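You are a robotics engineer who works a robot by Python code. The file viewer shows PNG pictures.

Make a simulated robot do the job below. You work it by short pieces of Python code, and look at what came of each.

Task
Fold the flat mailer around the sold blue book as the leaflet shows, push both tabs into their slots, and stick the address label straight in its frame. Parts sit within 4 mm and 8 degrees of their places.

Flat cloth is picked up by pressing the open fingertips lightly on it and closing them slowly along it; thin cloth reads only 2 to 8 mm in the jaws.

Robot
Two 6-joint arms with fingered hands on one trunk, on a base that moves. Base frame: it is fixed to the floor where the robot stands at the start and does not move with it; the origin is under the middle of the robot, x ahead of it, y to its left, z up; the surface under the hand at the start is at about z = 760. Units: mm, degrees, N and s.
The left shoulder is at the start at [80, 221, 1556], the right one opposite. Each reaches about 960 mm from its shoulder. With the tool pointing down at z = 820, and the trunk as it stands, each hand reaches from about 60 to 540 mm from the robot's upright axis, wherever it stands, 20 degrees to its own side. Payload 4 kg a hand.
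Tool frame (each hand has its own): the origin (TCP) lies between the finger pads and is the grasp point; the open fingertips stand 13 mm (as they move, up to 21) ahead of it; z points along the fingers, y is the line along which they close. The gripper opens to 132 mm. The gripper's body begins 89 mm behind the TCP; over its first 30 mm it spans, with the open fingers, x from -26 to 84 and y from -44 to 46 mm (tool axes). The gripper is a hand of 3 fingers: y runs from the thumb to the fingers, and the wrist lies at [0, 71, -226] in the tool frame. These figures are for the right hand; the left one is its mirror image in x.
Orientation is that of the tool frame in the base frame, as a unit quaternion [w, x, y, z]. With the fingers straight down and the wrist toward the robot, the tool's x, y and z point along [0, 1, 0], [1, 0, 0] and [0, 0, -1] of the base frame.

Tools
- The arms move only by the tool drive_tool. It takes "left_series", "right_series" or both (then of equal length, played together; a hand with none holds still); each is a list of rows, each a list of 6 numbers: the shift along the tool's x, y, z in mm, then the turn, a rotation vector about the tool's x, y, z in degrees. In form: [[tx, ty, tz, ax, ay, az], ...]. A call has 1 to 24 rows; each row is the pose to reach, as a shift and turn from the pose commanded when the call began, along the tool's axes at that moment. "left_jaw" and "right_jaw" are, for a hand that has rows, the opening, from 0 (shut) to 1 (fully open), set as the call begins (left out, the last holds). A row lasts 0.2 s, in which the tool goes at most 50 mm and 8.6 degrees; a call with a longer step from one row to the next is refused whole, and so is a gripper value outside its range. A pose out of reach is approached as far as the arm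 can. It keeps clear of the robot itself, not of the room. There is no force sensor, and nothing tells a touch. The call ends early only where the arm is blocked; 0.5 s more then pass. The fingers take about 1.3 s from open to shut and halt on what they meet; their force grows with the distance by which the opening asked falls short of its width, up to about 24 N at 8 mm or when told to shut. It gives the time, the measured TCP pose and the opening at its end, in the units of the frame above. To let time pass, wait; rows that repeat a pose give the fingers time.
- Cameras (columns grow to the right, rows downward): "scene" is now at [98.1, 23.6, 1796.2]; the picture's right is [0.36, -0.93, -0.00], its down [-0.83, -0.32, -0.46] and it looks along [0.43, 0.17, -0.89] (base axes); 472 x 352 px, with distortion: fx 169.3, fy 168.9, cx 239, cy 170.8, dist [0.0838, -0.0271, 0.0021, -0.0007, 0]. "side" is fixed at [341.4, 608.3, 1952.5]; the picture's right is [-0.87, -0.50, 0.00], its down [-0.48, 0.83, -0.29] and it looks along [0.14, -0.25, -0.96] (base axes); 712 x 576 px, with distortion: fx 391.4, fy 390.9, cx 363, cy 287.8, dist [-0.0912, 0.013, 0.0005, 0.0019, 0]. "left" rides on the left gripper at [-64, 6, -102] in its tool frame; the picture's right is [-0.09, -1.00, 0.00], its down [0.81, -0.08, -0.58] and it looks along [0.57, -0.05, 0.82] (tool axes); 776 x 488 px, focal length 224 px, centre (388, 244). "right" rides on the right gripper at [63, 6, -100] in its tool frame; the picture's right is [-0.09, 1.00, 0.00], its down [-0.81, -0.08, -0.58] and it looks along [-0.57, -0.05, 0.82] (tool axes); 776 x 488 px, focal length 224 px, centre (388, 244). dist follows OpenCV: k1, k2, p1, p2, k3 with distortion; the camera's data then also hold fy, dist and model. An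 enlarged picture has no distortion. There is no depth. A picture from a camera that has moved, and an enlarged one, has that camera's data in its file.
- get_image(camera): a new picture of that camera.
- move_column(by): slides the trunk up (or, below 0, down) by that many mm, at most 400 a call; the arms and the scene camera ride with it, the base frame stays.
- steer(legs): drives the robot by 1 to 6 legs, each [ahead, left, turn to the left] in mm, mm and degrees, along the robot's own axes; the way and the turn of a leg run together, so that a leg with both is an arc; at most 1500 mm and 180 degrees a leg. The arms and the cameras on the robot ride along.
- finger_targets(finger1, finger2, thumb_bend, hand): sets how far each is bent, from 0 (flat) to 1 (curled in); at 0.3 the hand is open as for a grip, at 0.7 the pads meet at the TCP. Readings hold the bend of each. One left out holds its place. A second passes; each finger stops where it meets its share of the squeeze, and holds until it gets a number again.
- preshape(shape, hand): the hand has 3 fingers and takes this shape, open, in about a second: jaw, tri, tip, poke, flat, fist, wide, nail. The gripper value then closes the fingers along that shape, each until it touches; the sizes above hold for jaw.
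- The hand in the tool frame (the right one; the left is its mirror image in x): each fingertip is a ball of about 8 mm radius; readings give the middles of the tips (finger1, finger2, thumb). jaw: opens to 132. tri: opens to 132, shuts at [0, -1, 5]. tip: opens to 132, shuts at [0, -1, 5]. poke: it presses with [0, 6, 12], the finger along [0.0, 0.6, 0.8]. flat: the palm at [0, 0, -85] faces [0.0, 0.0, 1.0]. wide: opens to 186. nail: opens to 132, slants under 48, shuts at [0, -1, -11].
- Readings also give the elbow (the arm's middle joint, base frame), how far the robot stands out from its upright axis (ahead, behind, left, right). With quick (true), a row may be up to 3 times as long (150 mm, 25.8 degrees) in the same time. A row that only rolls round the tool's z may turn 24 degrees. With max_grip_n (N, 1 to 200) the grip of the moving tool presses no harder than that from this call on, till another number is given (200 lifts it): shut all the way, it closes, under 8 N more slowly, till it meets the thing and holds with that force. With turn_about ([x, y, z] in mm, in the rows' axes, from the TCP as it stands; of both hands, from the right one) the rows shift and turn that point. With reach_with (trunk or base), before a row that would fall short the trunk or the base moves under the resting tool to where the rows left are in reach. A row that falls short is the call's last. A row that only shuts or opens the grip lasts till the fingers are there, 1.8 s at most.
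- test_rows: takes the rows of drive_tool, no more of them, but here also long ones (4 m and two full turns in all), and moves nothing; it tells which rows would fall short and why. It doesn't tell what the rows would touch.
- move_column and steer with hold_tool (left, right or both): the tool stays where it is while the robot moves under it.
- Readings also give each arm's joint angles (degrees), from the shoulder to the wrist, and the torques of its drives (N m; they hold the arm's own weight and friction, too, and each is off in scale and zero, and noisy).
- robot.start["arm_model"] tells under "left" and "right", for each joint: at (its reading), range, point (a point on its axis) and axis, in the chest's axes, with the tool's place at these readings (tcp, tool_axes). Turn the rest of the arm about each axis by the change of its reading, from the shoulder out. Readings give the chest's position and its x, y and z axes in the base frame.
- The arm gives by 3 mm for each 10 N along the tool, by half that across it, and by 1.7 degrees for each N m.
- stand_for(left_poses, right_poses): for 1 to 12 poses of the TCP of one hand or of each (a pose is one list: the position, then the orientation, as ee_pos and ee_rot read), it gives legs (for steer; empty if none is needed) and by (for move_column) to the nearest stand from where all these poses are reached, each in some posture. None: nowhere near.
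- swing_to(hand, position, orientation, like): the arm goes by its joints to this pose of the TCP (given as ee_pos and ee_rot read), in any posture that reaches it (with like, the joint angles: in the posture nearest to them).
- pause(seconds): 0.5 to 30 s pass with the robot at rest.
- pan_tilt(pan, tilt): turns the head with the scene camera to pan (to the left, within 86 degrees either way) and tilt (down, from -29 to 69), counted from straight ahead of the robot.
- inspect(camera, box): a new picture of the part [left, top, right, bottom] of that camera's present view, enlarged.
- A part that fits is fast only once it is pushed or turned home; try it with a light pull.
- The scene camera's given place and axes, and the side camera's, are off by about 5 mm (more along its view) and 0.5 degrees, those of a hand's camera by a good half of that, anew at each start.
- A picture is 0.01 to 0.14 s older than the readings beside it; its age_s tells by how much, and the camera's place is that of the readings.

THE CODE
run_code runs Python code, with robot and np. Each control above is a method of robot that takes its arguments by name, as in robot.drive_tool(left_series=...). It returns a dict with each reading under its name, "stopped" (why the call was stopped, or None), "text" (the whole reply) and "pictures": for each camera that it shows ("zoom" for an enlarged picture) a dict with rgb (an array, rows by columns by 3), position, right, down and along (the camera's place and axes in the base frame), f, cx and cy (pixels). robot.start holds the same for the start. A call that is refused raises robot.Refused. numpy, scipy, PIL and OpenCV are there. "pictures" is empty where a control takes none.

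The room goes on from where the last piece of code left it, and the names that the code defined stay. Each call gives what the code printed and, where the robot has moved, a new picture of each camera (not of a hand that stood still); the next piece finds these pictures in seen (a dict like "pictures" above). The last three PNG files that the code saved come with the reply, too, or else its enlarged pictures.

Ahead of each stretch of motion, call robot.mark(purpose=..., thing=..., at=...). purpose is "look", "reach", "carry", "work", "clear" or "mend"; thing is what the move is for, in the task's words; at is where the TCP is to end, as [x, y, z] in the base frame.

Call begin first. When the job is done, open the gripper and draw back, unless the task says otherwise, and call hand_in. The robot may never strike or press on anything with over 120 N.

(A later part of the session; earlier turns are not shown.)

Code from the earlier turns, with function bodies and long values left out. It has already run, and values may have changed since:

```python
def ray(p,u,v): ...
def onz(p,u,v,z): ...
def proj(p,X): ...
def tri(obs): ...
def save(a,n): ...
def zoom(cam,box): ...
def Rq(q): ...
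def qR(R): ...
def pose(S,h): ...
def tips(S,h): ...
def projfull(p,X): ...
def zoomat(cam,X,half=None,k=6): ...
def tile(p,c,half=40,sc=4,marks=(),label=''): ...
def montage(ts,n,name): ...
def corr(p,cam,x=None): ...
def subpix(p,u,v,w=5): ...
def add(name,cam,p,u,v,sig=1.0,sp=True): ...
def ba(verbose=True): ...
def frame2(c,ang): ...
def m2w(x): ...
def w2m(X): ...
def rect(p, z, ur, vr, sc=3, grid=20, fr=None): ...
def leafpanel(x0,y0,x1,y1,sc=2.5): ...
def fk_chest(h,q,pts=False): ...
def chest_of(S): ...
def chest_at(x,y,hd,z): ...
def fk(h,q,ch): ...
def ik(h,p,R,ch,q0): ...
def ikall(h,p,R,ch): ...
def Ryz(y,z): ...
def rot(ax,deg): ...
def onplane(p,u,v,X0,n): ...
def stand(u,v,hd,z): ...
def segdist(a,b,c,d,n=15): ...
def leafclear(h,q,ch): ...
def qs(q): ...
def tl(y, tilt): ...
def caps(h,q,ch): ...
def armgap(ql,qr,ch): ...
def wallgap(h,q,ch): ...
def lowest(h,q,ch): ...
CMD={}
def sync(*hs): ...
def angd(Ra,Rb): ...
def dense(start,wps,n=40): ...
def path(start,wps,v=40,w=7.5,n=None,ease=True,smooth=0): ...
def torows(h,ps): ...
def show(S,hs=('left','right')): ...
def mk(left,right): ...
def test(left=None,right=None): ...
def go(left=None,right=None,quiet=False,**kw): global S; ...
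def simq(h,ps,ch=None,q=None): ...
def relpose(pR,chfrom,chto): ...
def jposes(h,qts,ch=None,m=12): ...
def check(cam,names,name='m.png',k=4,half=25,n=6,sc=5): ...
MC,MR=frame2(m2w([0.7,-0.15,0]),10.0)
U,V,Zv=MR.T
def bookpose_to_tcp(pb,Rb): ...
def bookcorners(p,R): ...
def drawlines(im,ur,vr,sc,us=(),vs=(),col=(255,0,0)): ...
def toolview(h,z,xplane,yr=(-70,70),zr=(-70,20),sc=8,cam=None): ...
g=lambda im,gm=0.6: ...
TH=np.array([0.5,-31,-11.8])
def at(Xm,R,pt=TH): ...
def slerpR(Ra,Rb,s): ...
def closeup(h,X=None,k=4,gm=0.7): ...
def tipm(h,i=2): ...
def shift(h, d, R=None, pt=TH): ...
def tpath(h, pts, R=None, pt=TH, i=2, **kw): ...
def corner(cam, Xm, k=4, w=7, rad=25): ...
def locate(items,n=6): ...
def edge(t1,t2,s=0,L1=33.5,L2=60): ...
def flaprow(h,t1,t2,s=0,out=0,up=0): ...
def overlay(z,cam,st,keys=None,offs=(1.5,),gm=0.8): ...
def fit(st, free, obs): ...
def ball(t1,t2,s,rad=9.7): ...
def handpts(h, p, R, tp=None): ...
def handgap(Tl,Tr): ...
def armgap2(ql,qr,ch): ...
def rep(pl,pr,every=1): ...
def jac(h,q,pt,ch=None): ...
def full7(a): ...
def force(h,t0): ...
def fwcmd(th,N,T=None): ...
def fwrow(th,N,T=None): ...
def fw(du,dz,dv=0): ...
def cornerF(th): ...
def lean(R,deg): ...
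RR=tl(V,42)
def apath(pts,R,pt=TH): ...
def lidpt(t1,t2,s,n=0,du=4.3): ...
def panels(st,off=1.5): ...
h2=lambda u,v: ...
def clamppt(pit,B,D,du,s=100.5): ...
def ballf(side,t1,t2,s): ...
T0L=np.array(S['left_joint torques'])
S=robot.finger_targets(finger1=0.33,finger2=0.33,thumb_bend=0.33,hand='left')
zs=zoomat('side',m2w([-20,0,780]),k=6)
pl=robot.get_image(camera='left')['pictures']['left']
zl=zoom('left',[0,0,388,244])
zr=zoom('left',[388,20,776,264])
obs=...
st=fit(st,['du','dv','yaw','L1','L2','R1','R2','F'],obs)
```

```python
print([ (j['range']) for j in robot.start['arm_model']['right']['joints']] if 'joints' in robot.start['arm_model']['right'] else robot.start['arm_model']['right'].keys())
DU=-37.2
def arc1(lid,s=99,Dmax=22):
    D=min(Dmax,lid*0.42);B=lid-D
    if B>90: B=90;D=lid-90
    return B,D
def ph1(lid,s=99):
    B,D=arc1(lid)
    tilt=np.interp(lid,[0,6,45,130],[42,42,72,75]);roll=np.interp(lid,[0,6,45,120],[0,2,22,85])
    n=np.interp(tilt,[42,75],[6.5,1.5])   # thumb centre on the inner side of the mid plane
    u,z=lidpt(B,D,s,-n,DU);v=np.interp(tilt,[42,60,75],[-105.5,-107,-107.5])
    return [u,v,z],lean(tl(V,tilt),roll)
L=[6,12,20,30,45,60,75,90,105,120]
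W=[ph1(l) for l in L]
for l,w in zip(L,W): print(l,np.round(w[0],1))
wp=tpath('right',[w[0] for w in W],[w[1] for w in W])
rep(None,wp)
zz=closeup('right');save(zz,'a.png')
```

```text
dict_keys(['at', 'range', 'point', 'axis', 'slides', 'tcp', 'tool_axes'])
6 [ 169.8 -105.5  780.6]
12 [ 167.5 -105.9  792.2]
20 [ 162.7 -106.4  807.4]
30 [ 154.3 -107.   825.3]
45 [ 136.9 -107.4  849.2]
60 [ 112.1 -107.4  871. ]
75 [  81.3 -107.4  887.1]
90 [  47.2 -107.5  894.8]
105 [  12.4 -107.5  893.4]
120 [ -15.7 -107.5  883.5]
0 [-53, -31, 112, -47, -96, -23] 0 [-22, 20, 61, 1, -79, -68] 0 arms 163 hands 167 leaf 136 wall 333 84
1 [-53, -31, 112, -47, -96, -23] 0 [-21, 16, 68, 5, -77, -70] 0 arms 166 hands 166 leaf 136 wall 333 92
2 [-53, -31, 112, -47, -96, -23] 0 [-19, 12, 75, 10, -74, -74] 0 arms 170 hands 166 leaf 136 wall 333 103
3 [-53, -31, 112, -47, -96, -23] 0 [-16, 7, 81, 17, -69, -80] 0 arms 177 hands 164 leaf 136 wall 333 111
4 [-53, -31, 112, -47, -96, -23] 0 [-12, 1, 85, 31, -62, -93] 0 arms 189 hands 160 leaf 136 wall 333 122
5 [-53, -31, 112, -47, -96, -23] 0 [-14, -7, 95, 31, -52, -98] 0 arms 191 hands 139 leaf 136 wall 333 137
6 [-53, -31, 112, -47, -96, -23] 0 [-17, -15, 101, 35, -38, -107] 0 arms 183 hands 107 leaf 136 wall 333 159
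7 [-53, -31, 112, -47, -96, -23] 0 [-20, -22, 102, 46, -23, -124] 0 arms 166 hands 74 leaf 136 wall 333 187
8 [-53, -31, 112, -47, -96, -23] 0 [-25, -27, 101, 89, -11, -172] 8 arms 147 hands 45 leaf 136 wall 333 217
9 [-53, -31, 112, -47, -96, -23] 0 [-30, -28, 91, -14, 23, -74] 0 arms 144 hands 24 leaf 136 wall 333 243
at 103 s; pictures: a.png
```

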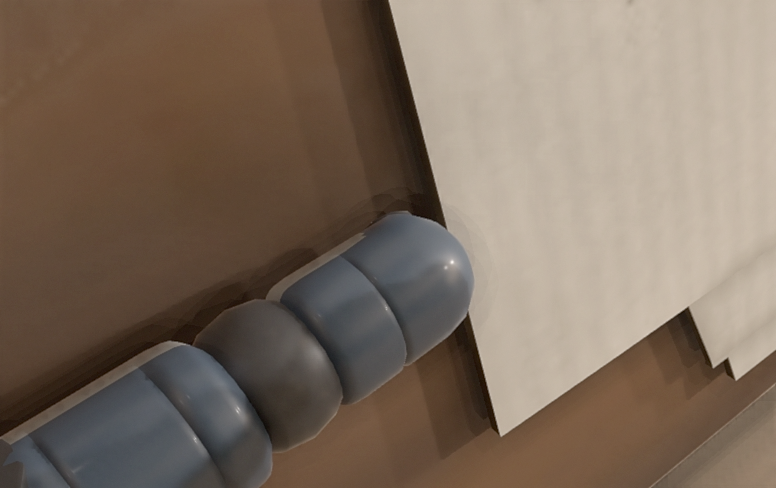

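```python
print(np.round(robot.start['arm_model']['right']['range']))
def ph1(lid,s=99,T=(72,90),RL=(22,80),E=0):
    B,D=arc1(lid)
    tilt=np.interp(lid,[0,6,45,120],[42,42,T[0],T[1]]);roll=np.interp(lid,[0,6,45,120],[0,2,RL[0],RL[1]])
    n=np.interp(tilt,[42,75,90],[6.5,1.5,0])
    u,z=lidpt(B,D,s,-n,DU);v=np.interp(tilt,[42,60,75],[-105.5,-107,-107.5])
    e=np.interp(lid,[0,45,120],[0,0,E])
    return [u,v,z],rot(U,-e)@lean(tl(V,tilt),roll)
for T,RL,E in [((72,90),(22,80),0),((72,90),(22,80),15),((72,95),(22,75),0),((70,85),(20,75),-10)]:
    W=[ph1(l,T=T,RL=RL,E=E) for l in L]
    wp=tpath('right',[w[0] for w in W],[w[1] for w in W]);print(T,RL,E,np.round(MR.T@wp[-1][1][:,2],2))
    rep(None,wp[4:])
```

```text
[[-107.  107.]
 [ -66.  124.]
 [   0.    0.]
 [   2.  147.]
 [-164.  164.]
 [-115.  115.]
 [-172.  172.]]
(72, 90) (22, 80) 0 [ 0.  1. -0.]
0 [-53, -31, 112, -47, -96, -23] 0 [-12, 1, 85, 31, -62, -93] 0 arms 189 hands 160 leaf 136 wall 333 122
1 [-53, -31, 112, -47, -96, -23] 0 [-12, -6, 93, 37, -53, -103] 0 arms 195 hands 142 leaf 136 wall 333 137
2 [-53, -31, 112, -47, -96, -23] 0 [-12, -13, 97, 47, -44, -117] 0 arms 196 hands 112 leaf 136 wall 333 160
3 [-53, -31, 112, -47, -96, -23] 0 [-13, -18, 98, 64, -36, -141] 0 arms 192 hands 84 leaf 136 wall 333 187
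4 [-53, -31, 112, -47, -96, -23] 0 [-13, -22, 95, 88, -35, -172] 0 arms 175 hands 56 leaf 136 wall 333 218
5 [-53, -31, 112, -47, -96, -23] 0 [-14, -25, 101, 82, -35, -172] 56 arms 154 hands 41 leaf 136 wall 333 239
(72, 90) (22, 80) 15 [ 0.   1.  -0.3]
0 [-53, -31, 112, -47, -96, -23] 0 [-12, 1, 85, 31, -62, -93] 0 arms 189 hands 160 leaf 136 wall 333 122
1 [-53, -31, 112, -47, -96, -23] 0 [-13, -6, 94, 32, -54, -100] 0 arms 193 hands 141 leaf 136 wall 333 137
2 [-53, -31, 112, -47, -96, -23] 0 [-15, -13, 100, 36, -46, -110] 0 arms 190 hands 110 leaf 136 wall 333 160
3 [-53, -31, 112, -47, -96, -23] 0 [-16, -19, 104, 45, -37, -127] 0 arms 183 hands 81 leaf 136 wall 333 187
4 [-53, -31, 112, -47, -96, -23] 0 [-16, -24, 104, 60, -32, -152] 0 arms 164 hands 54 leaf 136 wall 333 218
5 [-53, -31, 112, -47, -96, -23] 0 [-17, -26, 104, 71, -31, -172] 13 arms 148 hands 41 leaf 136 wall 333 243
(72, 95) (22, 75) 0 [-0.1  1.   0. ]
0 [-53, -31, 112, -47, -96, -23] 0 [-12, 1, 85, 31, -62, -93] 0 arms 189 hands 160 leaf 136 wall 333 122
1 [-53, -31, 112, -47, -96, -23] 0 [-12, -6, 92, 38, -54, -103] 0 arms 196 hands 144 leaf 136 wall 333 138
2 [-53, -31, 112, -47, -96, -23] 0 [-11, -12, 96, 49, -47, -118] 0 arms 200 hands 116 leaf 136 wall 333 161
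3 [-53, -31, 112, -47, -96, -23] 0 [-11, -17, 96, 65, -42, -140] 0 arms 199 hands 88 leaf 136 wall 333 189
4 [-53, -31, 112, -47, -96, -23] 0 [-10, -20, 94, 83, -42, -166] 0 arms 183 hands 62 leaf 136 wall 333 220
5 [-53, -31, 112, -47, -96, -23] 0 [-10, -22, 97, 84, -45, -172] 40 arms 167 hands 48 leaf 136 wall 333 243
(70, 85) (20, 75) -10 [0.1 1.  0.1]
0 [-53, -31, 112, -47, -96, -23] 0 [-13, 2, 86, 28, -65, -90] 0 arms 187 hands 159 leaf 136 wall 333 124
1 [-53, -31, 112, -47, -96, -23] 0 [-13, -6, 93, 35, -55, -98] 0 arms 194 hands 144 leaf 136 wall 333 139
2 [-53, -31, 112, -47, -96, -23] 0 [-13, -13, 97, 46, -44, -112] 0 arms 195 hands 116 leaf 136 wall 333 162
3 [-53, -31, 112, -47, -96, -23] 0 [-13, -19, 97, 65, -35, -136] 0 arms 190 hands 87 leaf 136 wall 333 190
4 [-53, -31, 112, -47, -96, -23] 0 [-14, -23, 93, 96, -32, -171] 0 arms 173 hands 59 leaf 136 wall 333 219
5 [-53, -31, 112, -47, -96, -23] 0 [-13, -25, 98, 93, -35, -172] 59 arms 159 hands 39 leaf 136 wall 333 238
at 103 s; pictures: none, as the robot has not moved
```

```python
for T,RL,E in [((72,88),(20,65),22),((72,90),(20,60),15),((72,85),(20,70),20)]:
    W=[ph1(l,T=T,RL=RL,E=E) for l in L]
    wp=tpath('right',[w[0] for w in W],[w[1] for w in W]);print(T,RL,E,np.round(MR.T@wp[-1][1][:,2],2))
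    rep(None,wp[4:])
    for l,w,(p_,R_) in list(zip(L,W,wp))[3:]:
        n=np.array([-np.sin(np.radians(l)),0,np.cos(np.radians(l))]);Rm=MR.T@R_
        f=[Rm@np.array([a,59,0.8]) for a in(-12,12)]
        print('  lid',l,'nail tip v,n',np.round([(Rm[:,2]*11.3)[1],Rm[:,2]@n*11.3],1),'fingers n,v',np.round([[x@n,x[1]] for x in f],0).tolist())
```

```text
(72, 88) (20, 65) 22 [ 0.   0.9 -0.4]
0 [-53, -31, 112, -47, -96, -23] 0 [-12, 2, 85, 31, -64, -92] 0 arms 189 hands 161 leaf 136 wall 333 123
1 [-53, -31, 112, -47, -96, -23] 0 [-14, -5, 95, 29, -60, -95] 0 arms 190 hands 146 leaf 136 wall 333 141
2 [-53, -31, 112, -47, -96, -23] 0 [-16, -11, 103, 27, -54, -99] 0 arms 187 hands 117 leaf 136 wall 333 165
3 [-53, -31, 112, -47, -96, -23] 0 [-18, -18, 108, 27, -47, -106] 0 arms 178 hands 87 leaf 136 wall 333 193
4 [-53, -31, 112, -47, -96, -23] 0 [-20, -23, 111, 29, -40, -116] 0 arms 154 hands 59 leaf 136 wall 333 223
5 [-53, -31, 112, -47, -96, -23] 0 [-22, -27, 111, 35, -34, -130] 0 arms 140 hands 41 leaf 136 wall 333 247
  lid 30 nail tip v,n [ 9.8 -5.3] fingers n,v [[45.0, 30.0], [52.0, 30.0]]
  lid 45 nail tip v,n [10.7 -3.2] fingers n,v [[46.0, 19.0], [56.0, 19.0]]
  lid 60 nail tip v,n [10.7 -2.9] fingers n,v [[42.0, 20.0], [54.0, 19.0]]
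  lid 75 nail tip v,n [10.7 -2.2] fingers n,v [[38.0, 21.0], [53.0, 18.0]]
  lid 90 nail tip v,n [10.6 -1.2] fingers n,v [[34.0, 20.0], [51.0, 16.0]]
  lid 105 nail tip v,n [10.6  0.2] fingers n,v [[30.0, 19.0], [48.0, 13.0]]
  lid 120 nail tip v,n [10.4  1.9] fingers n,v [[26.0, 16.0], [45.0, 8.0]]
(72, 90) (20, 60) 15 [ 0.   1.  -0.3]
0 [-53, -31, 112, -47, -96, -23] 0 [-12, 2, 85, 31, -64, -92] 0 arms 189 hands 161 leaf 136 wall 333 123
1 [-53, -31, 112, -47, -96, -23] 0 [-13, -4, 94, 31, -60, -96] 0 arms 191 hands 147 leaf 136 wall 333 141
2 [-53, -31, 112, -47, -96, -23] 0 [-14, -11, 101, 32, -55, -101] 0 arms 192 hands 121 leaf 136 wall 333 166
3 [-53, -31, 112, -47, -96, -23] 0 [-15, -17, 105, 35, -49, -110] 0 arms 180 hands 92 leaf 136 wall 333 194
4 [-53, -31, 112, -47, -96, -23] 0 [-16, -22, 108, 41, -43, -122] 0 arms 165 hands 65 leaf 136 wall 333 225
5 [-53, -31, 112, -47, -96, -23] 0 [-17, -25, 107, 50, -38, -138] 0 arms 152 hands 47 leaf 136 wall 333 250
  lid 30 nail tip v,n [ 9.8 -5.3] fingers n,v [[45.0, 30.0], [52.0, 30.0]]
  lid 45 nail tip v,n [10.7 -3.2] fingers n,v [[46.0, 19.0], [56.0, 19.0]]
  lid 60 nail tip v,n [10.8 -2.7] fingers n,v [[41.0, 18.0], [54.0, 18.0]]
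  lid 75 nail tip v,n [10.9 -1.9] fingers n,v [[37.0, 17.0], [52.0, 16.0]]
  lid 90 nail tip v,n [10.9 -1. ] fingers n,v [[32.0, 16.0], [49.0, 13.0]]
  lid 105 nail tip v,n [10.9  0.2] fingers n,v [[26.0, 14.0], [45.0, 10.0]]
  lid 120 nail tip v,n [10.9  1.5] fingers n,v [[20.0, 11.0], [40.0, 6.0]]
(72, 85) (20, 70) 20 [ 0.1  0.9 -0.4]
0 [-53, -31, 112, -47, -96, -23] 0 [-12, 2, 85, 31, -64, -92] 0 arms 189 hands 161 leaf 136 wall 333 123
1 [-53, -31, 112, -47, -96, -23] 0 [-14, -5, 95, 28, -58, -95] 0 arms 190 hands 144 leaf 136 wall 333 140
2 [-53, -31, 112, -47, -96, -23] 0 [-16, -12, 103, 27, -51, -100] 0 arms 185 hands 114 leaf 136 wall 333 163
3 [-53, -31, 112, -47, -96, -23] 0 [-19, -19, 108, 27, -43, -107] 0 arms 173 hands 84 leaf 136 wall 333 191
4 [-53, -31, 112, -47, -96, -23] 0 [-22, -25, 110, 30, -33, -118] 0 arms 150 hands 55 leaf 136 wall 333 221
5 [-53, -31, 112, -47, -96, -23] 0 [-24, -28, 109, 39, -25, -136] 0 arms 137 hands 37 leaf 136 wall 333 246
  lid 30 nail tip v,n [ 9.8 -5.3] fingers n,v [[45.0, 30.0], [52.0, 30.0]]
  lid 45 nail tip v,n [10.7 -3.2] fingers n,v [[46.0, 19.0], [56.0, 19.0]]
  lid 60 nail tip v,n [10.7 -3. ] fingers n,v [[42.0, 20.0], [54.0, 19.0]]
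  lid 75 nail tip v,n [10.6 -2.4] fingers n,v [[39.0, 21.0], [53.0, 19.0]]
  lid 90 nail tip v,n [10.6 -1.5] fingers n,v [[37.0, 21.0], [52.0, 17.0]]
  lid 105 nail tip v,n [10.6 -0.3] fingers n,v [[34.0, 19.0], [51.0, 13.0]]
  lid 120 nail tip v,n [10.5  1.3] fingers n,v [[31.0, 16.0], [48.0, 9.0]]
at 103 s; pictures: none, as the robot has not moved
```

```python
T0R=np.array(S['right_joint torques'])
robot.mark(purpose='reach',thing='lid of the mailer',at=[float(x) for x in at([171,-105.5,768.6],RR)[0]])
pr_=tpath('right',[[171,-113,769.5],[171,-113,765.7],[171,-110,765.7],[171,-107,765.7],[171,-104.5,765.7]],RR)
pl_=[shift('left',[0,0,-d]) for d in (2.5,5,5,5,5)]
go(pl_,pr_)
print([np.round(tipm('left',i),1) for i in range(3)],force('left',T0L))
print(tipm('right'),force('right',T0R))
save(closeup('right'),'a.png')
```

```text
left m [-61.5   4.3 812.9] err [-3.   1.2 10.3] ang 0.6 w 120.4 q [-53, -31, 112, -47, -96, -23] tips [[-12.1, 69.6, 6.1], [11.8, 68.5, 5.1], [-0.5, -65.6, 6.0]]
right m [171.1 -76.7 779.6] err [-0.6 -0.5  3.7] ang 0.5 w 43.0 q [-22, 22, 57, 2, -78, -68] tips [[11.8, 28.7, -10.7], [-12.5, 29.5, -11.3], [0.4, -29.7, -11.7]]
t 104.8 stopped None chest [162.2, 146.5, 1431.4] base [163.7, 149.7, 9.8]
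[array([-69.6, -65.6, 803.7]), array([-50.7, -64.4, 818.3]), array([-56.8,  69.5, 805.1])] [  0.6  -2.9 -26.4]
[ 170.7 -106.7  768.6] [ 0.6  4.4 -7.1]
at 105 s; pictures: scene, right, left, side, a.png
```

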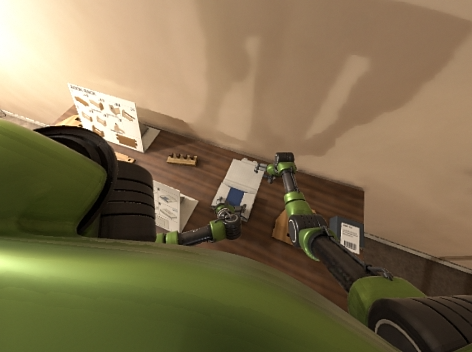

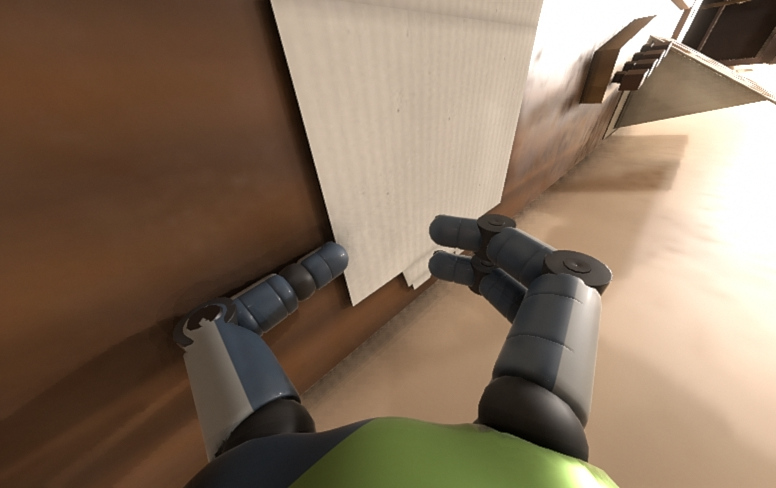

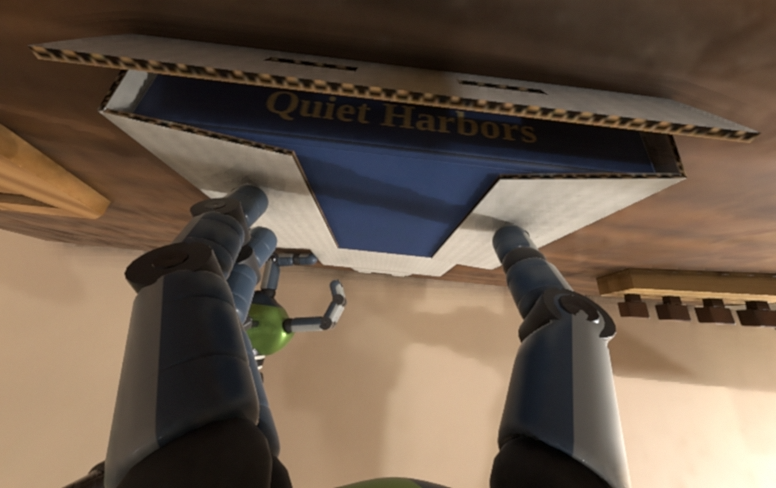

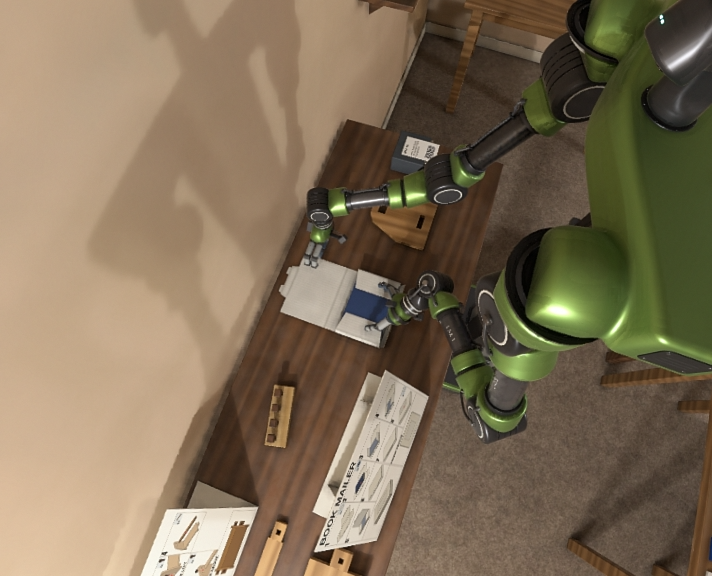

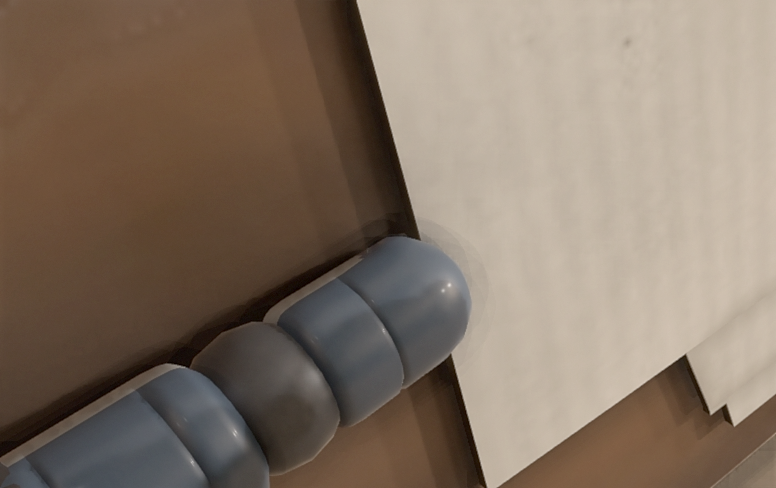

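```python
C0=(CMD['right'][0].copy(),CMD['right'][1].copy());X0=np.array([171,-104.5,765.7])
def rp(X,R):
    p,R0=C0;return (p+R0@TH+MR@(np.asarray(X,float)-X0)-R@TH,R)
def ph1(lid,s=99,T=(72,88),RL=(20,65),E=22):
    B,D=arc1(lid)
    tilt=np.interp(lid,[0,6,45,120],[42,42,T[0],T[1]]);roll=np.interp(lid,[0,6,45,120],[0,2,RL[0],RL[1]])
    n=np.interp(tilt,[42,75,90],[6.5,1.5,0])
    u,z=lidpt(B,D,s,-n,DU);v=np.interp(tilt,[42,60,75],[-104.6,-106,-106.8])
    e=np.interp(lid,[0,45,120],[0,0,E])
    return rp([u,v,z],rot(U,-e)@lean(tl(V,tilt),roll))
robot.mark(purpose='work',thing='lid and back wall of the mailer',at=[float(x) for x in ph1(120)[0]])
go(None,[ph1(l) for l in (0.5,3,6,10,15,20,25)])
print(tipm('right'),force('right',T0R))
save(closeup('right'),'a.png')
```

```text
right m [155.1 -81.4 833.6] err [-0.7  0.1 -0.2] ang 0.2 w 43.2 q [-18, 10, 78, 13, -72, -76] tips [[11.8, 28.7, -10.7], [-12.5, 29.5, -11.3], [0.0, -31.0, -12.1]]
t 107.6 stopped None chest [162.7, 146.9, 1431.3] base [163.7, 149.7, 9.8]
[ 158.8 -108.6  814.7] [ 1.   1.8 -2.3]
at 108 s; pictures: scene, right, side, a.png
```

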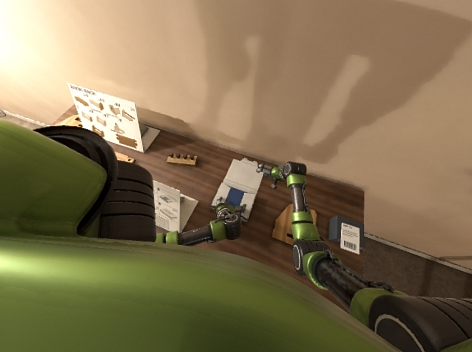

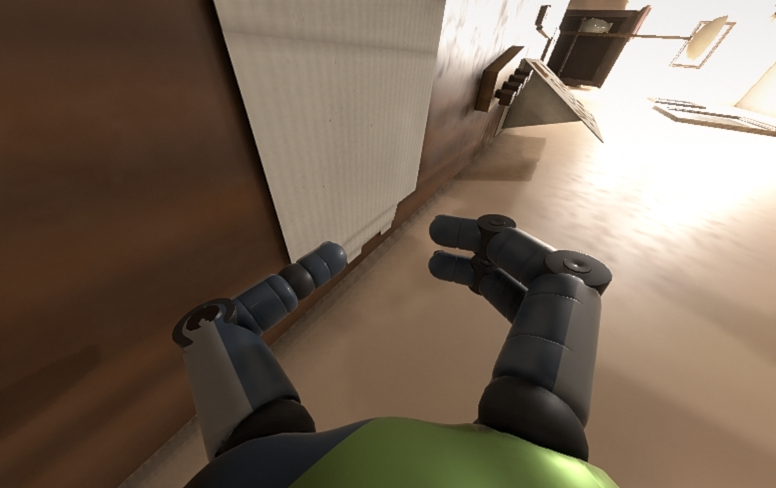

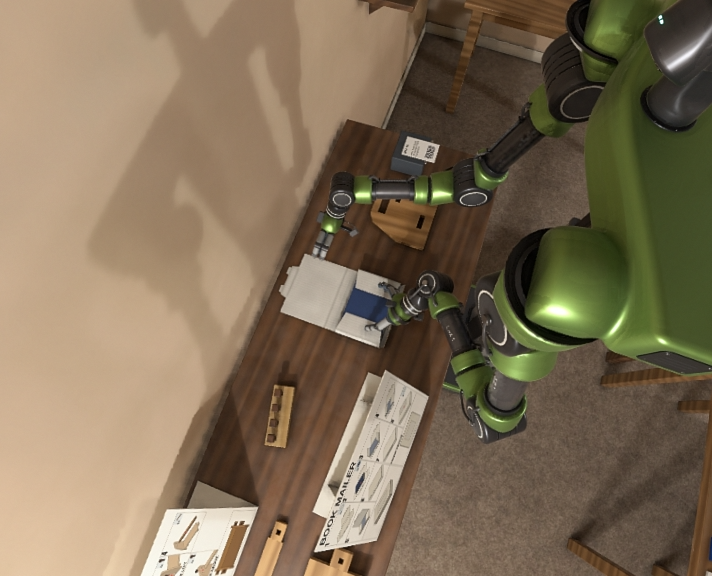

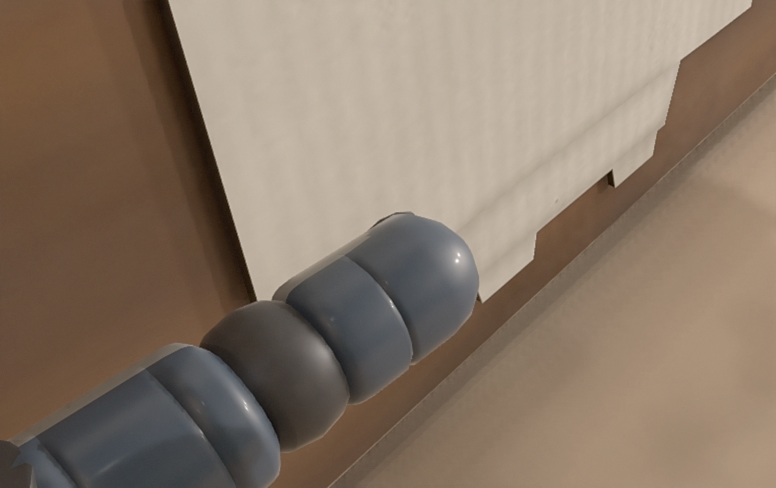

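```python
z1=zoomat('right',m2w([171,-102,762]),k=3)
z2=zoomat('right',m2w([90,-102,762]),k=3)
save(np.vstack([overlay(z1,'right',st,keys=['D','B','K','TL','TR'],offs=(1.5,-1.5)),overlay(z2,'right',st,keys=['D','B','K','TL','TR'],offs=(1.5,-1.5))]),'a.png')
zc=corr(z1,'right')
im=rect(zc,763,(120,240),(-130,-70),sc=8,grid=10)
save(g(im,.7),'b.png')
print(w2m(zc['position']))
```

```text
[  72.8 -167.4  880.8]
at 108 s; pictures: a.png, b.png
```

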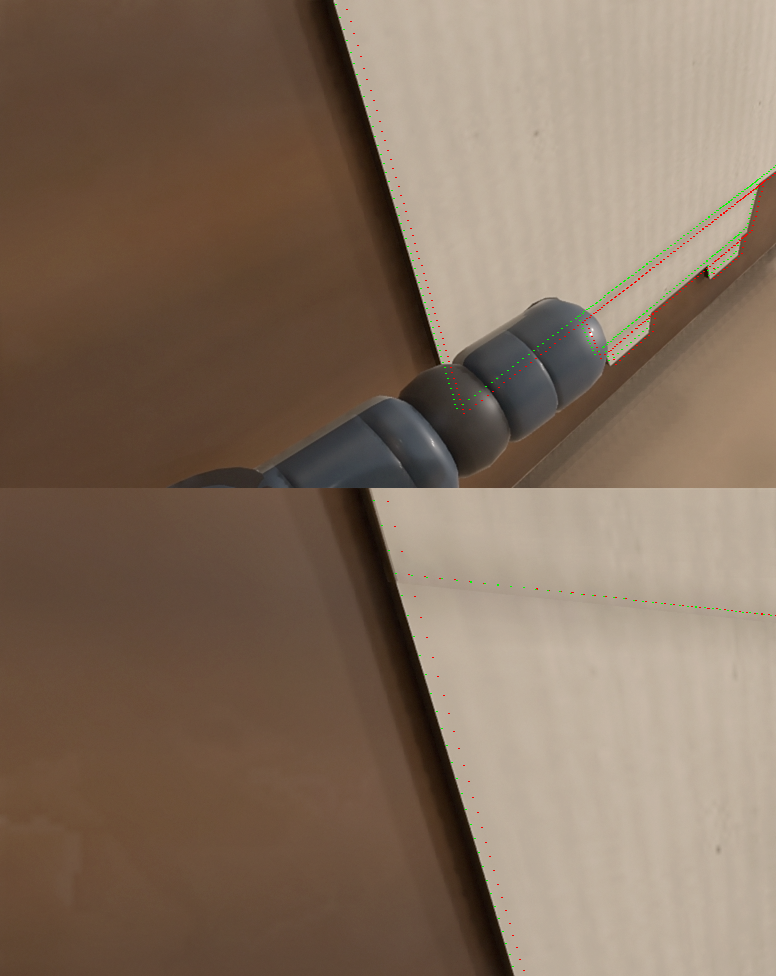

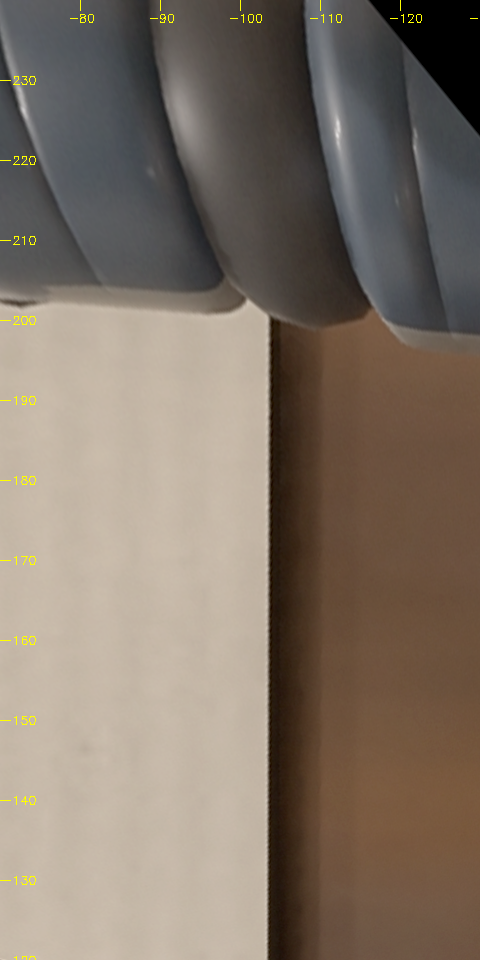

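```python
robot.mark(purpose='mend',thing='lid of the mailer',at=[float(x) for x in at([171,-104,775],RR)[0]])
wp=path(CMD['right'],[at([171,-115,772],RR)],v=22,w=7.5)
wp+=apath([[171,-114.5,767.5],[171,-113.5,765.5],[171,-110,765.5],[171,-106.5,765.5],[171,-103.5,765.5],[171,-103.5,766.5],[171,-103.5,769.5],[170.8,-103.5,773],[170.5,-103.5,777]],RR)
go(None,wp)
print(tipm('right'),force('right',T0R))
save(closeup('right'),'a.png')
zs=zoomat('side',m2w([70,0,780]),k=5);save(overlay(zs,'side',st,keys=['D','B','K','F']),'b.png')
```

```text
right m [172.5 -75.  788.5] err [ 1.5 -2.4 -0.5] ang 0.3 w 46.0 q [-22, 22, 59, 2, -80, -68] tips [[11.8, 28.7, -10.7], [-12.5, 29.5, -11.3], [0.2, -33.1, -11.5]]
t 110.7 stopped None chest [164.7, 146.9, 1431.3] base [163.7, 149.7, 9.8]
[ 172.4 -107.3  775.1] [-1.3  6.   1.4]
at 111 s; pictures: scene, right, side, a.png, b.png
```

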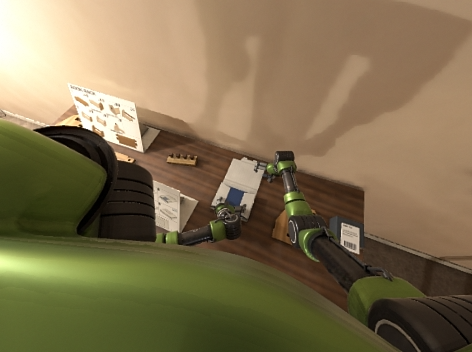

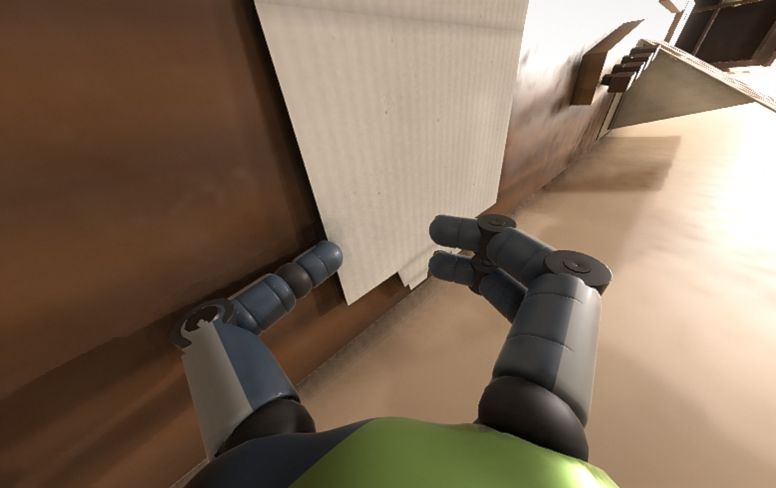

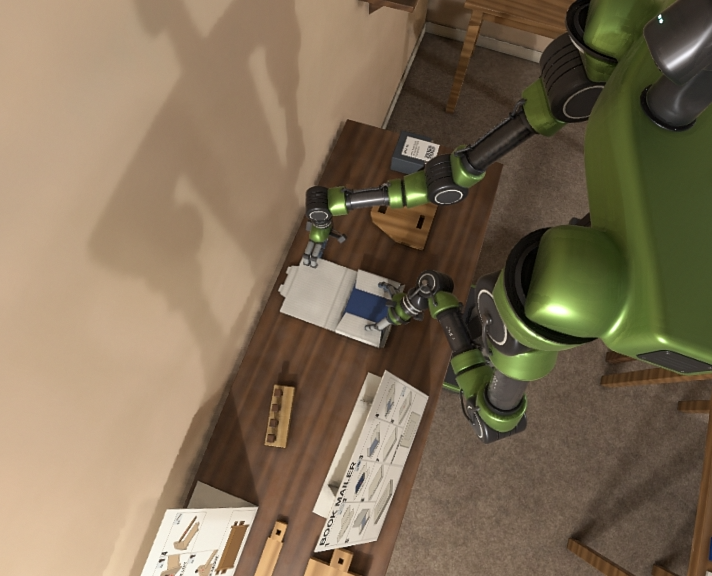

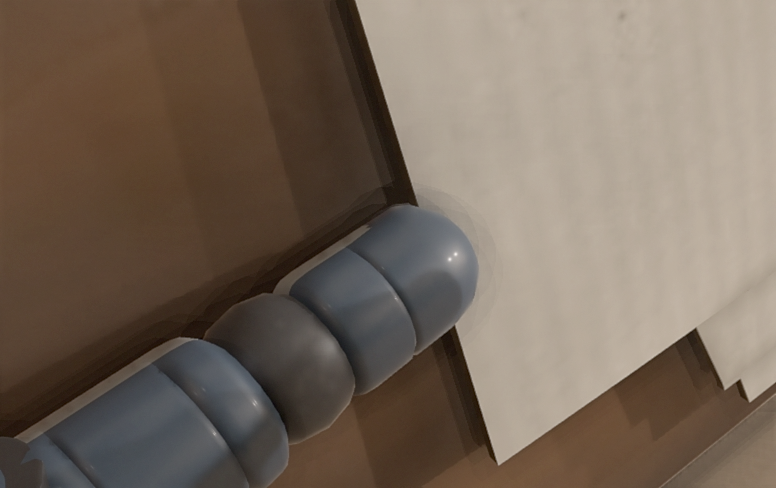

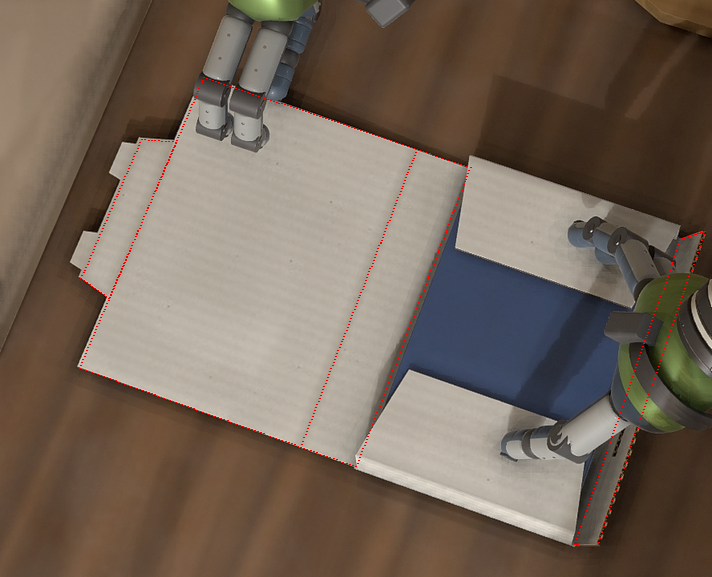

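```python
def ph1(lid,s=99,T=(72,88),RL=(20,65),E=22,dvv=0):
    B,D=arc1(lid)
    tilt=np.interp(lid,[0,4,45,120],[42,42,T[0],T[1]]);roll=np.interp(lid,[0,4,45,120],[0,0.5,RL[0],RL[1]])
    n=np.interp(tilt,[42,75,90],[7.5,2.5,1])
    u,z=lidpt(B,D,s,-n,DU);v=np.interp(tilt,[42,60,75],[-103.5,-105,-106.0])+dvv
    e=np.interp(lid,[0,45,120],[0,0,E])
    return at([u,v,z],rot(U,-e)@lean(tl(V,tilt),roll))
robot.mark(purpose='work',thing='lid and back wall of the mailer',at=[float(x) for x in ph1(120)[0]])
go(None,[ph1(l) for l in (6,10,15,20,25,30,35,40,43,45)])
print(tipm('right'),force('right',T0R))
save(closeup('right'),'a.png')
```

```text
right m [127.1 -85.1 875. ] err [-0.7 -0.1  0.7] ang 0.2 w 43.3 q [-13, 2, 86, 30, -64, -91] tips [[11.8, 28.7, -10.7], [-12.5, 29.5, -11.3], [-0.1, -31.2, -12.1]]
t 113.4 stopped None chest [163.3, 147.4, 1431.9] base [163.7, 149.7, 9.8]
[ 136.1 -106.3  850.7] [-2.2 -1.2  1. ]
at 113 s; pictures: scene, right, side, a.png
```

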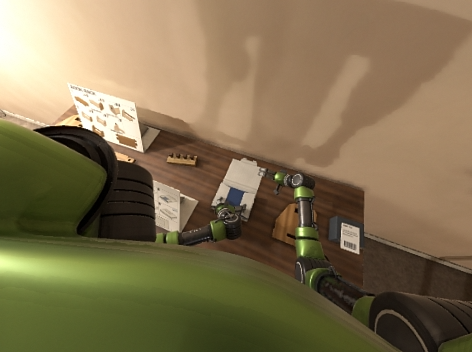

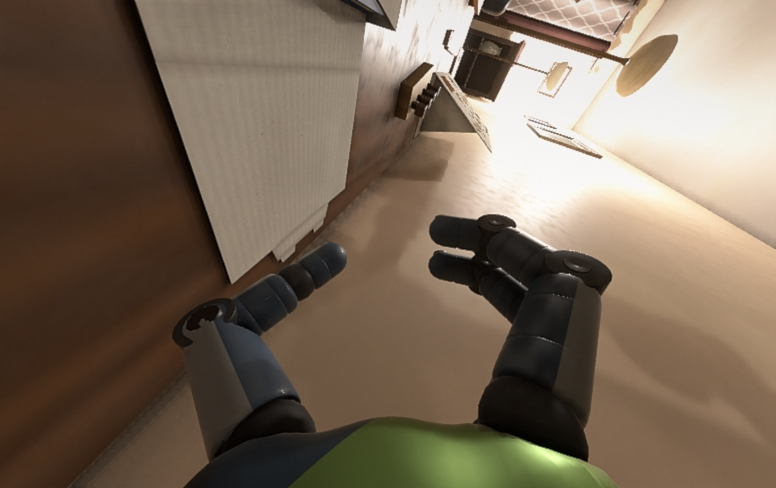

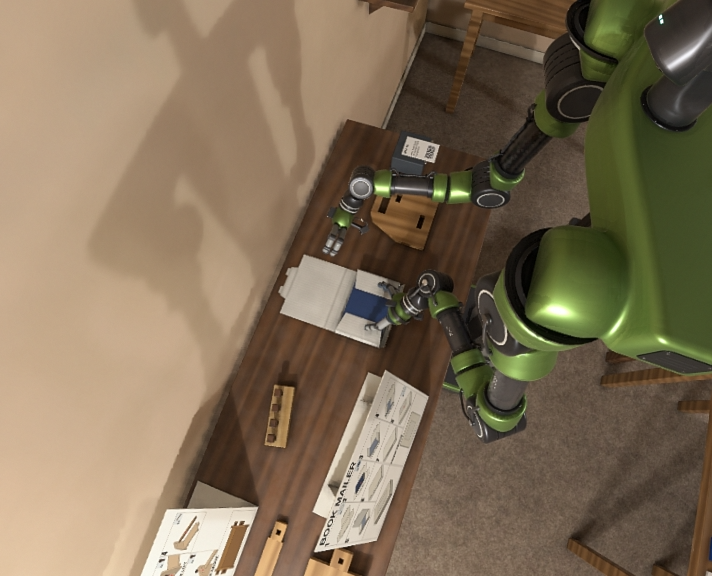

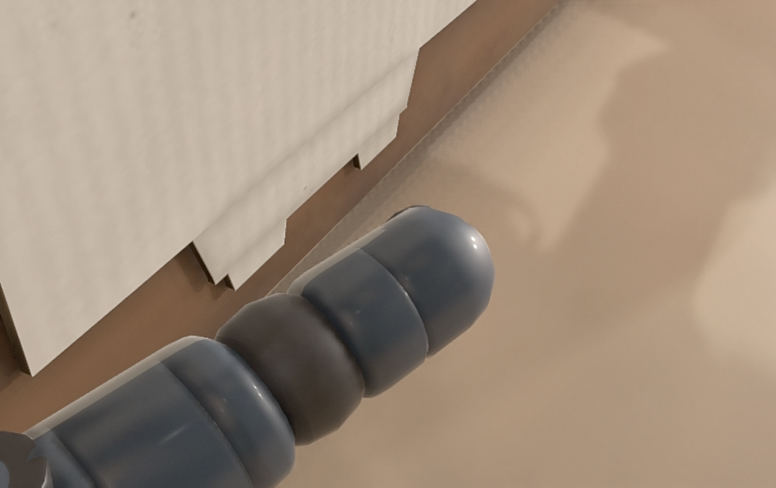

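```python
def ph1(lid,s=99,dvv=0):
    B,D=arc1(lid)
    tilt=np.interp(lid,[0,1,3.5,7,11,16,120],[42,42,52,64,75,86,88]);roll=np.interp(lid,[0,1,16,45,120],[0,0,14,38,68])
    n=np.interp(tilt,[42,75,90],[7.5,2.5,0.5])
    u,z=lidpt(B,D,s,-n,DU);v=np.interp(tilt,[42,60,75,90],[-101,-103,-104.2,-104.6])+dvv
    e=np.interp(lid,[0,16,45,120],[0,0,6,24])
    return at([u,v,z],rot(U,-e)@lean(tl(V,tilt),roll))
L=[1,3.5,7,11,16,25,35,45,60,75,90,105,120]
wp=[at([171,-115,772],RR)]+[ph1(l) for l in L]
rep(None,wp)
for l in L[:7]:
    a,r=handpts('right',*ph1(l));print(l,round((a[:,2]-r).min(),1),np.round(w2m(ph1(l)[0]+ph1(l)[1]@TH),1))
pr=robot.get_image(camera='right')['pictures']['right'];pc=corr(pr,'right')
```

```text
0 [-53, -31, 112, -47, -96, -23] 0 [-21, 23, 56, 2, -78, -69] 0 arms 169 hands 174 leaf 138 wall 333 80
1 [-53, -31, 112, -47, -96, -23] 0 [-23, 24, 54, 2, -78, -68] 0 arms 164 hands 167 leaf 138 wall 333 80
2 [-53, -31, 112, -47, -96, -23] 0 [-19, 20, 58, 11, -73, -75] 0 arms 174 hands 171 leaf 138 wall 333 84
3 [-53, -31, 112, -47, -96, -23] 0 [-14, 17, 59, 24, -66, -85] 0 arms 187 hands 177 leaf 138 wall 333 88
4 [-53, -31, 112, -47, -96, -23] 0 [-10, 16, 55, 38, -62, -99] 0 arms 198 hands 183 leaf 138 wall 333 92
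5 [-53, -31, 112, -47, -96, -23] 0 [-7, 18, 47, 54, -59, -116] 0 arms 209 hands 189 leaf 138 wall 333 93
6 [-53, -31, 112, -47, -96, -23] 0 [-8, 12, 60, 52, -57, -116] 0 arms 202 hands 182 leaf 138 wall 333 99
7 [-53, -31, 112, -47, -96, -23] 0 [-9, 6, 70, 50, -55, -117] 0 arms 197 hands 168 leaf 138 wall 333 103
8 [-53, -31, 112, -47, -96, -23] 0 [-10, 1, 78, 49, -51, -121] 0 arms 194 hands 153 leaf 138 wall 333 109
9 [-53, -31, 112, -47, -96, -23] 0 [-12, -5, 89, 44, -50, -120] 0 arms 194 hands 133 leaf 138 wall 333 130
10 [-53, -31, 112, -47, -96, -23] 0 [-14, -11, 98, 40, -48, -121] 0 arms 191 hands 109 leaf 138 wall 333 158
11 [-53, -31, 112, -47, -96, -23] 0 [-17, -17, 105, 36, -44, -122] 0 arms 182 hands 84 leaf 138 wall 333 189
12 [-53, -31, 112, -47, -96, -23] 0 [-21, -22, 109, 34, -38, -125] 0 arms 153 hands 58 leaf 138 wall 333 221
13 [-53, -31, 112, -47, -96, -23] 0 [-25, -26, 110, 31, -32, -129] 0 arms 133 hands 39 leaf 138 wall 333 247
1 761.2 [ 171.  -101.   771.1]
3.5 761.9 [ 170.5 -102.1  774.8]
7 757.3 [ 169.8 -103.3  780.3]
11 755.2 [ 168.6 -104.2  787. ]
16 756.4 [ 166.5 -104.5  795.7]
25 776.6 [ 160.2 -104.5  813.5]
35 798.2 [ 150.3 -104.5  831.9]
at 113 s; pictures: none, as the robot has not moved
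```

```python
def ph1(lid,s=99,dvv=0):
    B,D=arc1(lid)
    tilt=np.interp(lid,[0,1,5,10,15,21,120],[42,42,52,63,74,86,88]);roll=np.interp(lid,[0,1,21,45,120],[0,0,19,38,68])
    n=np.interp(tilt,[42,75,90],[7.5,2.5,0.5])
    u,z=lidpt(B,D,s,-n,DU);v=np.interp(tilt,[42,60,75,90],[-101,-103,-104.2,-104.6])+dvv
    e=np.interp(lid,[0,21,45,120],[0,0,6,24])
    return at([u,v,z],rot(U,-e)@lean(tl(V,tilt),roll))
for l in [1,3,5,7.5,10,15,21]:
    a,r=handpts('right',*ph1(l));print(l,round((a[:,2]-r).min(),1),end=' | ')
robot.mark(purpose='mend',thing='lid of the mailer',at=[float(x) for x in ph1(10)[0]])
wp=path(CMD['right'],[at([171,-115,773],RR)],v=28,w=7.8)
wp+=apath([[171,-114.5,767.5],[171,-113.5,765.5],[171,-109,765.5],[171,-104.5,765.5],[171,-101,765.5],[171,-101,767]],RR)
wp+=[ph1(l) for l in (1,2.5,4,5.5,7,8.5,10)]
go(None,wp)
print(tipm('right'),force('right',T0R))
save(closeup('right'),'a.png')
zs=zoomat('side',m2w([70,0,780]),k=5);save(overlay(zs,'side',st,keys=['D','B','K','F']),'b.png')
```

```text
1 761.2 | 3 764.7 | 5 765.1 | 7.5 764.8 | 10 764.6 | 15 764.6 | 21 767.2 | right m [166.1 -81.3 808.9] err [ 0.3 -2.6  0.1] ang 0.8 w 43.3 q [-15, 13, 66, 21, -66, -83] tips [[11.8, 28.7, -10.7], [-12.5, 29.5, -11.3], [0.0, -30.2, -12.8]]
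t 117.8 stopped None chest [164.3, 146.8, 1431.3] base [163.7, 149.7, 9.8]
[ 169.2 -106.6  788.3] [-1.2  8.1  0.8]
at 118 s; pictures: scene, right, side, a.png, b.png
```

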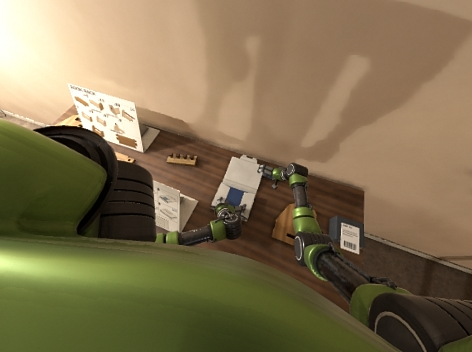

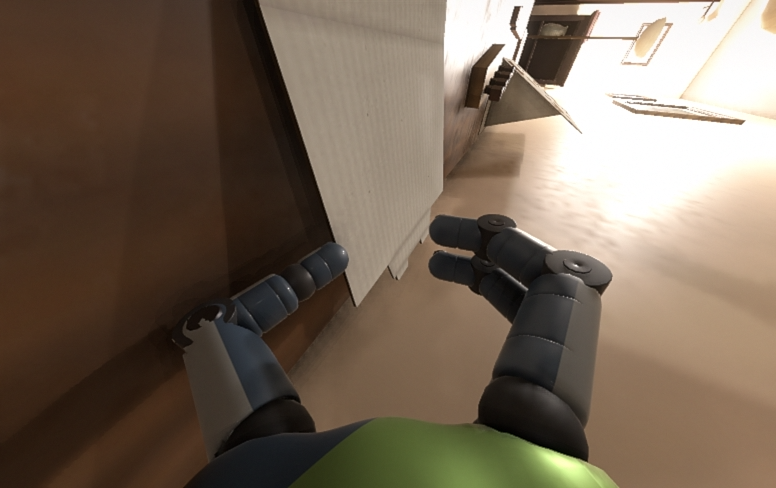

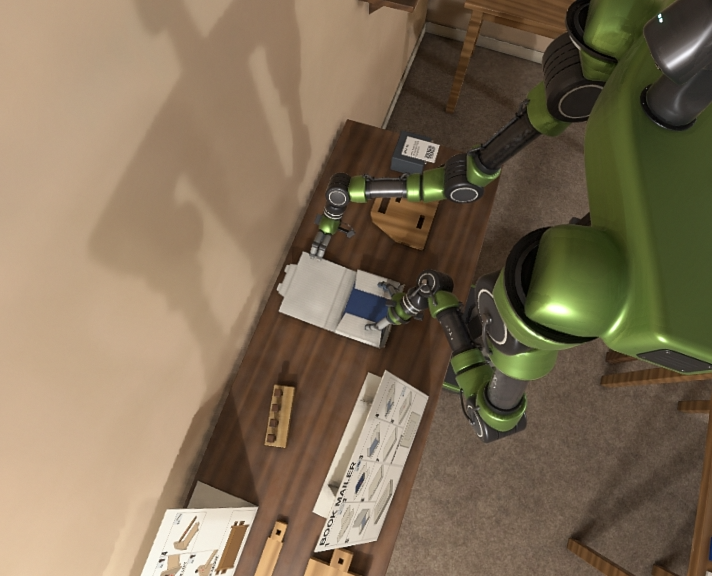

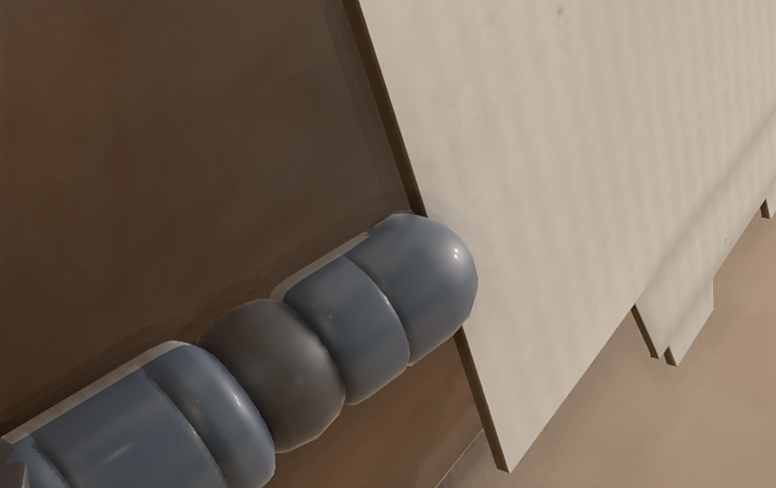

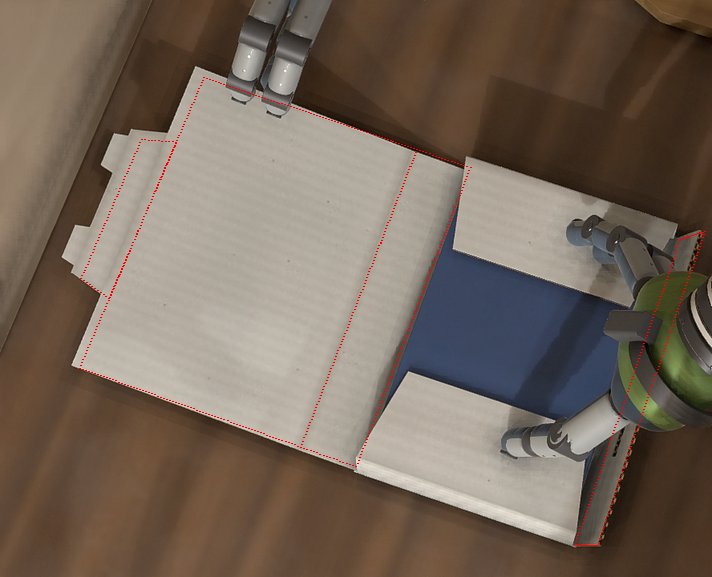

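```python
robot.mark(purpose='work',thing='lid and back wall of the mailer',at=[float(x) for x in ph1(120)[0]])
go(None,[ph1(l,dvv=d) for l,d in ((11,0.1),(12.5,0.3),(14.5,0.5),(16.5,0.7),(18.5,0.8),(20.5,0.8),(23,0.8),(25,0.8))])
print(tipm('right'),force('right',T0R))
save(closeup('right'),'a.png')
zs=zoomat('side',m2w([70,0,780]),k=5);save(overlay(zs,'side',dict(st,B=14.5,D=10.5),keys=['D','B','K','F']),'b.png')
```

```text
right m [150.  -88.8 842.3] err [0.7 0.5 0.9] ang 0.1 w 43.1 q [-8, 11, 61, 53, -57, -116] tips [[11.8, 28.7, -10.7], [-12.5, 29.5, -11.3], [-0.3, -30.5, -11.8]]
t 120.0 stopped None chest [164.1, 148.5, 1431.9] base [163.7, 149.8, 9.8]
[ 161.5 -103.1  815.2] [-1.5 -1.1  1.1]
at 120 s; pictures: scene, right, side, a.png, b.png
```

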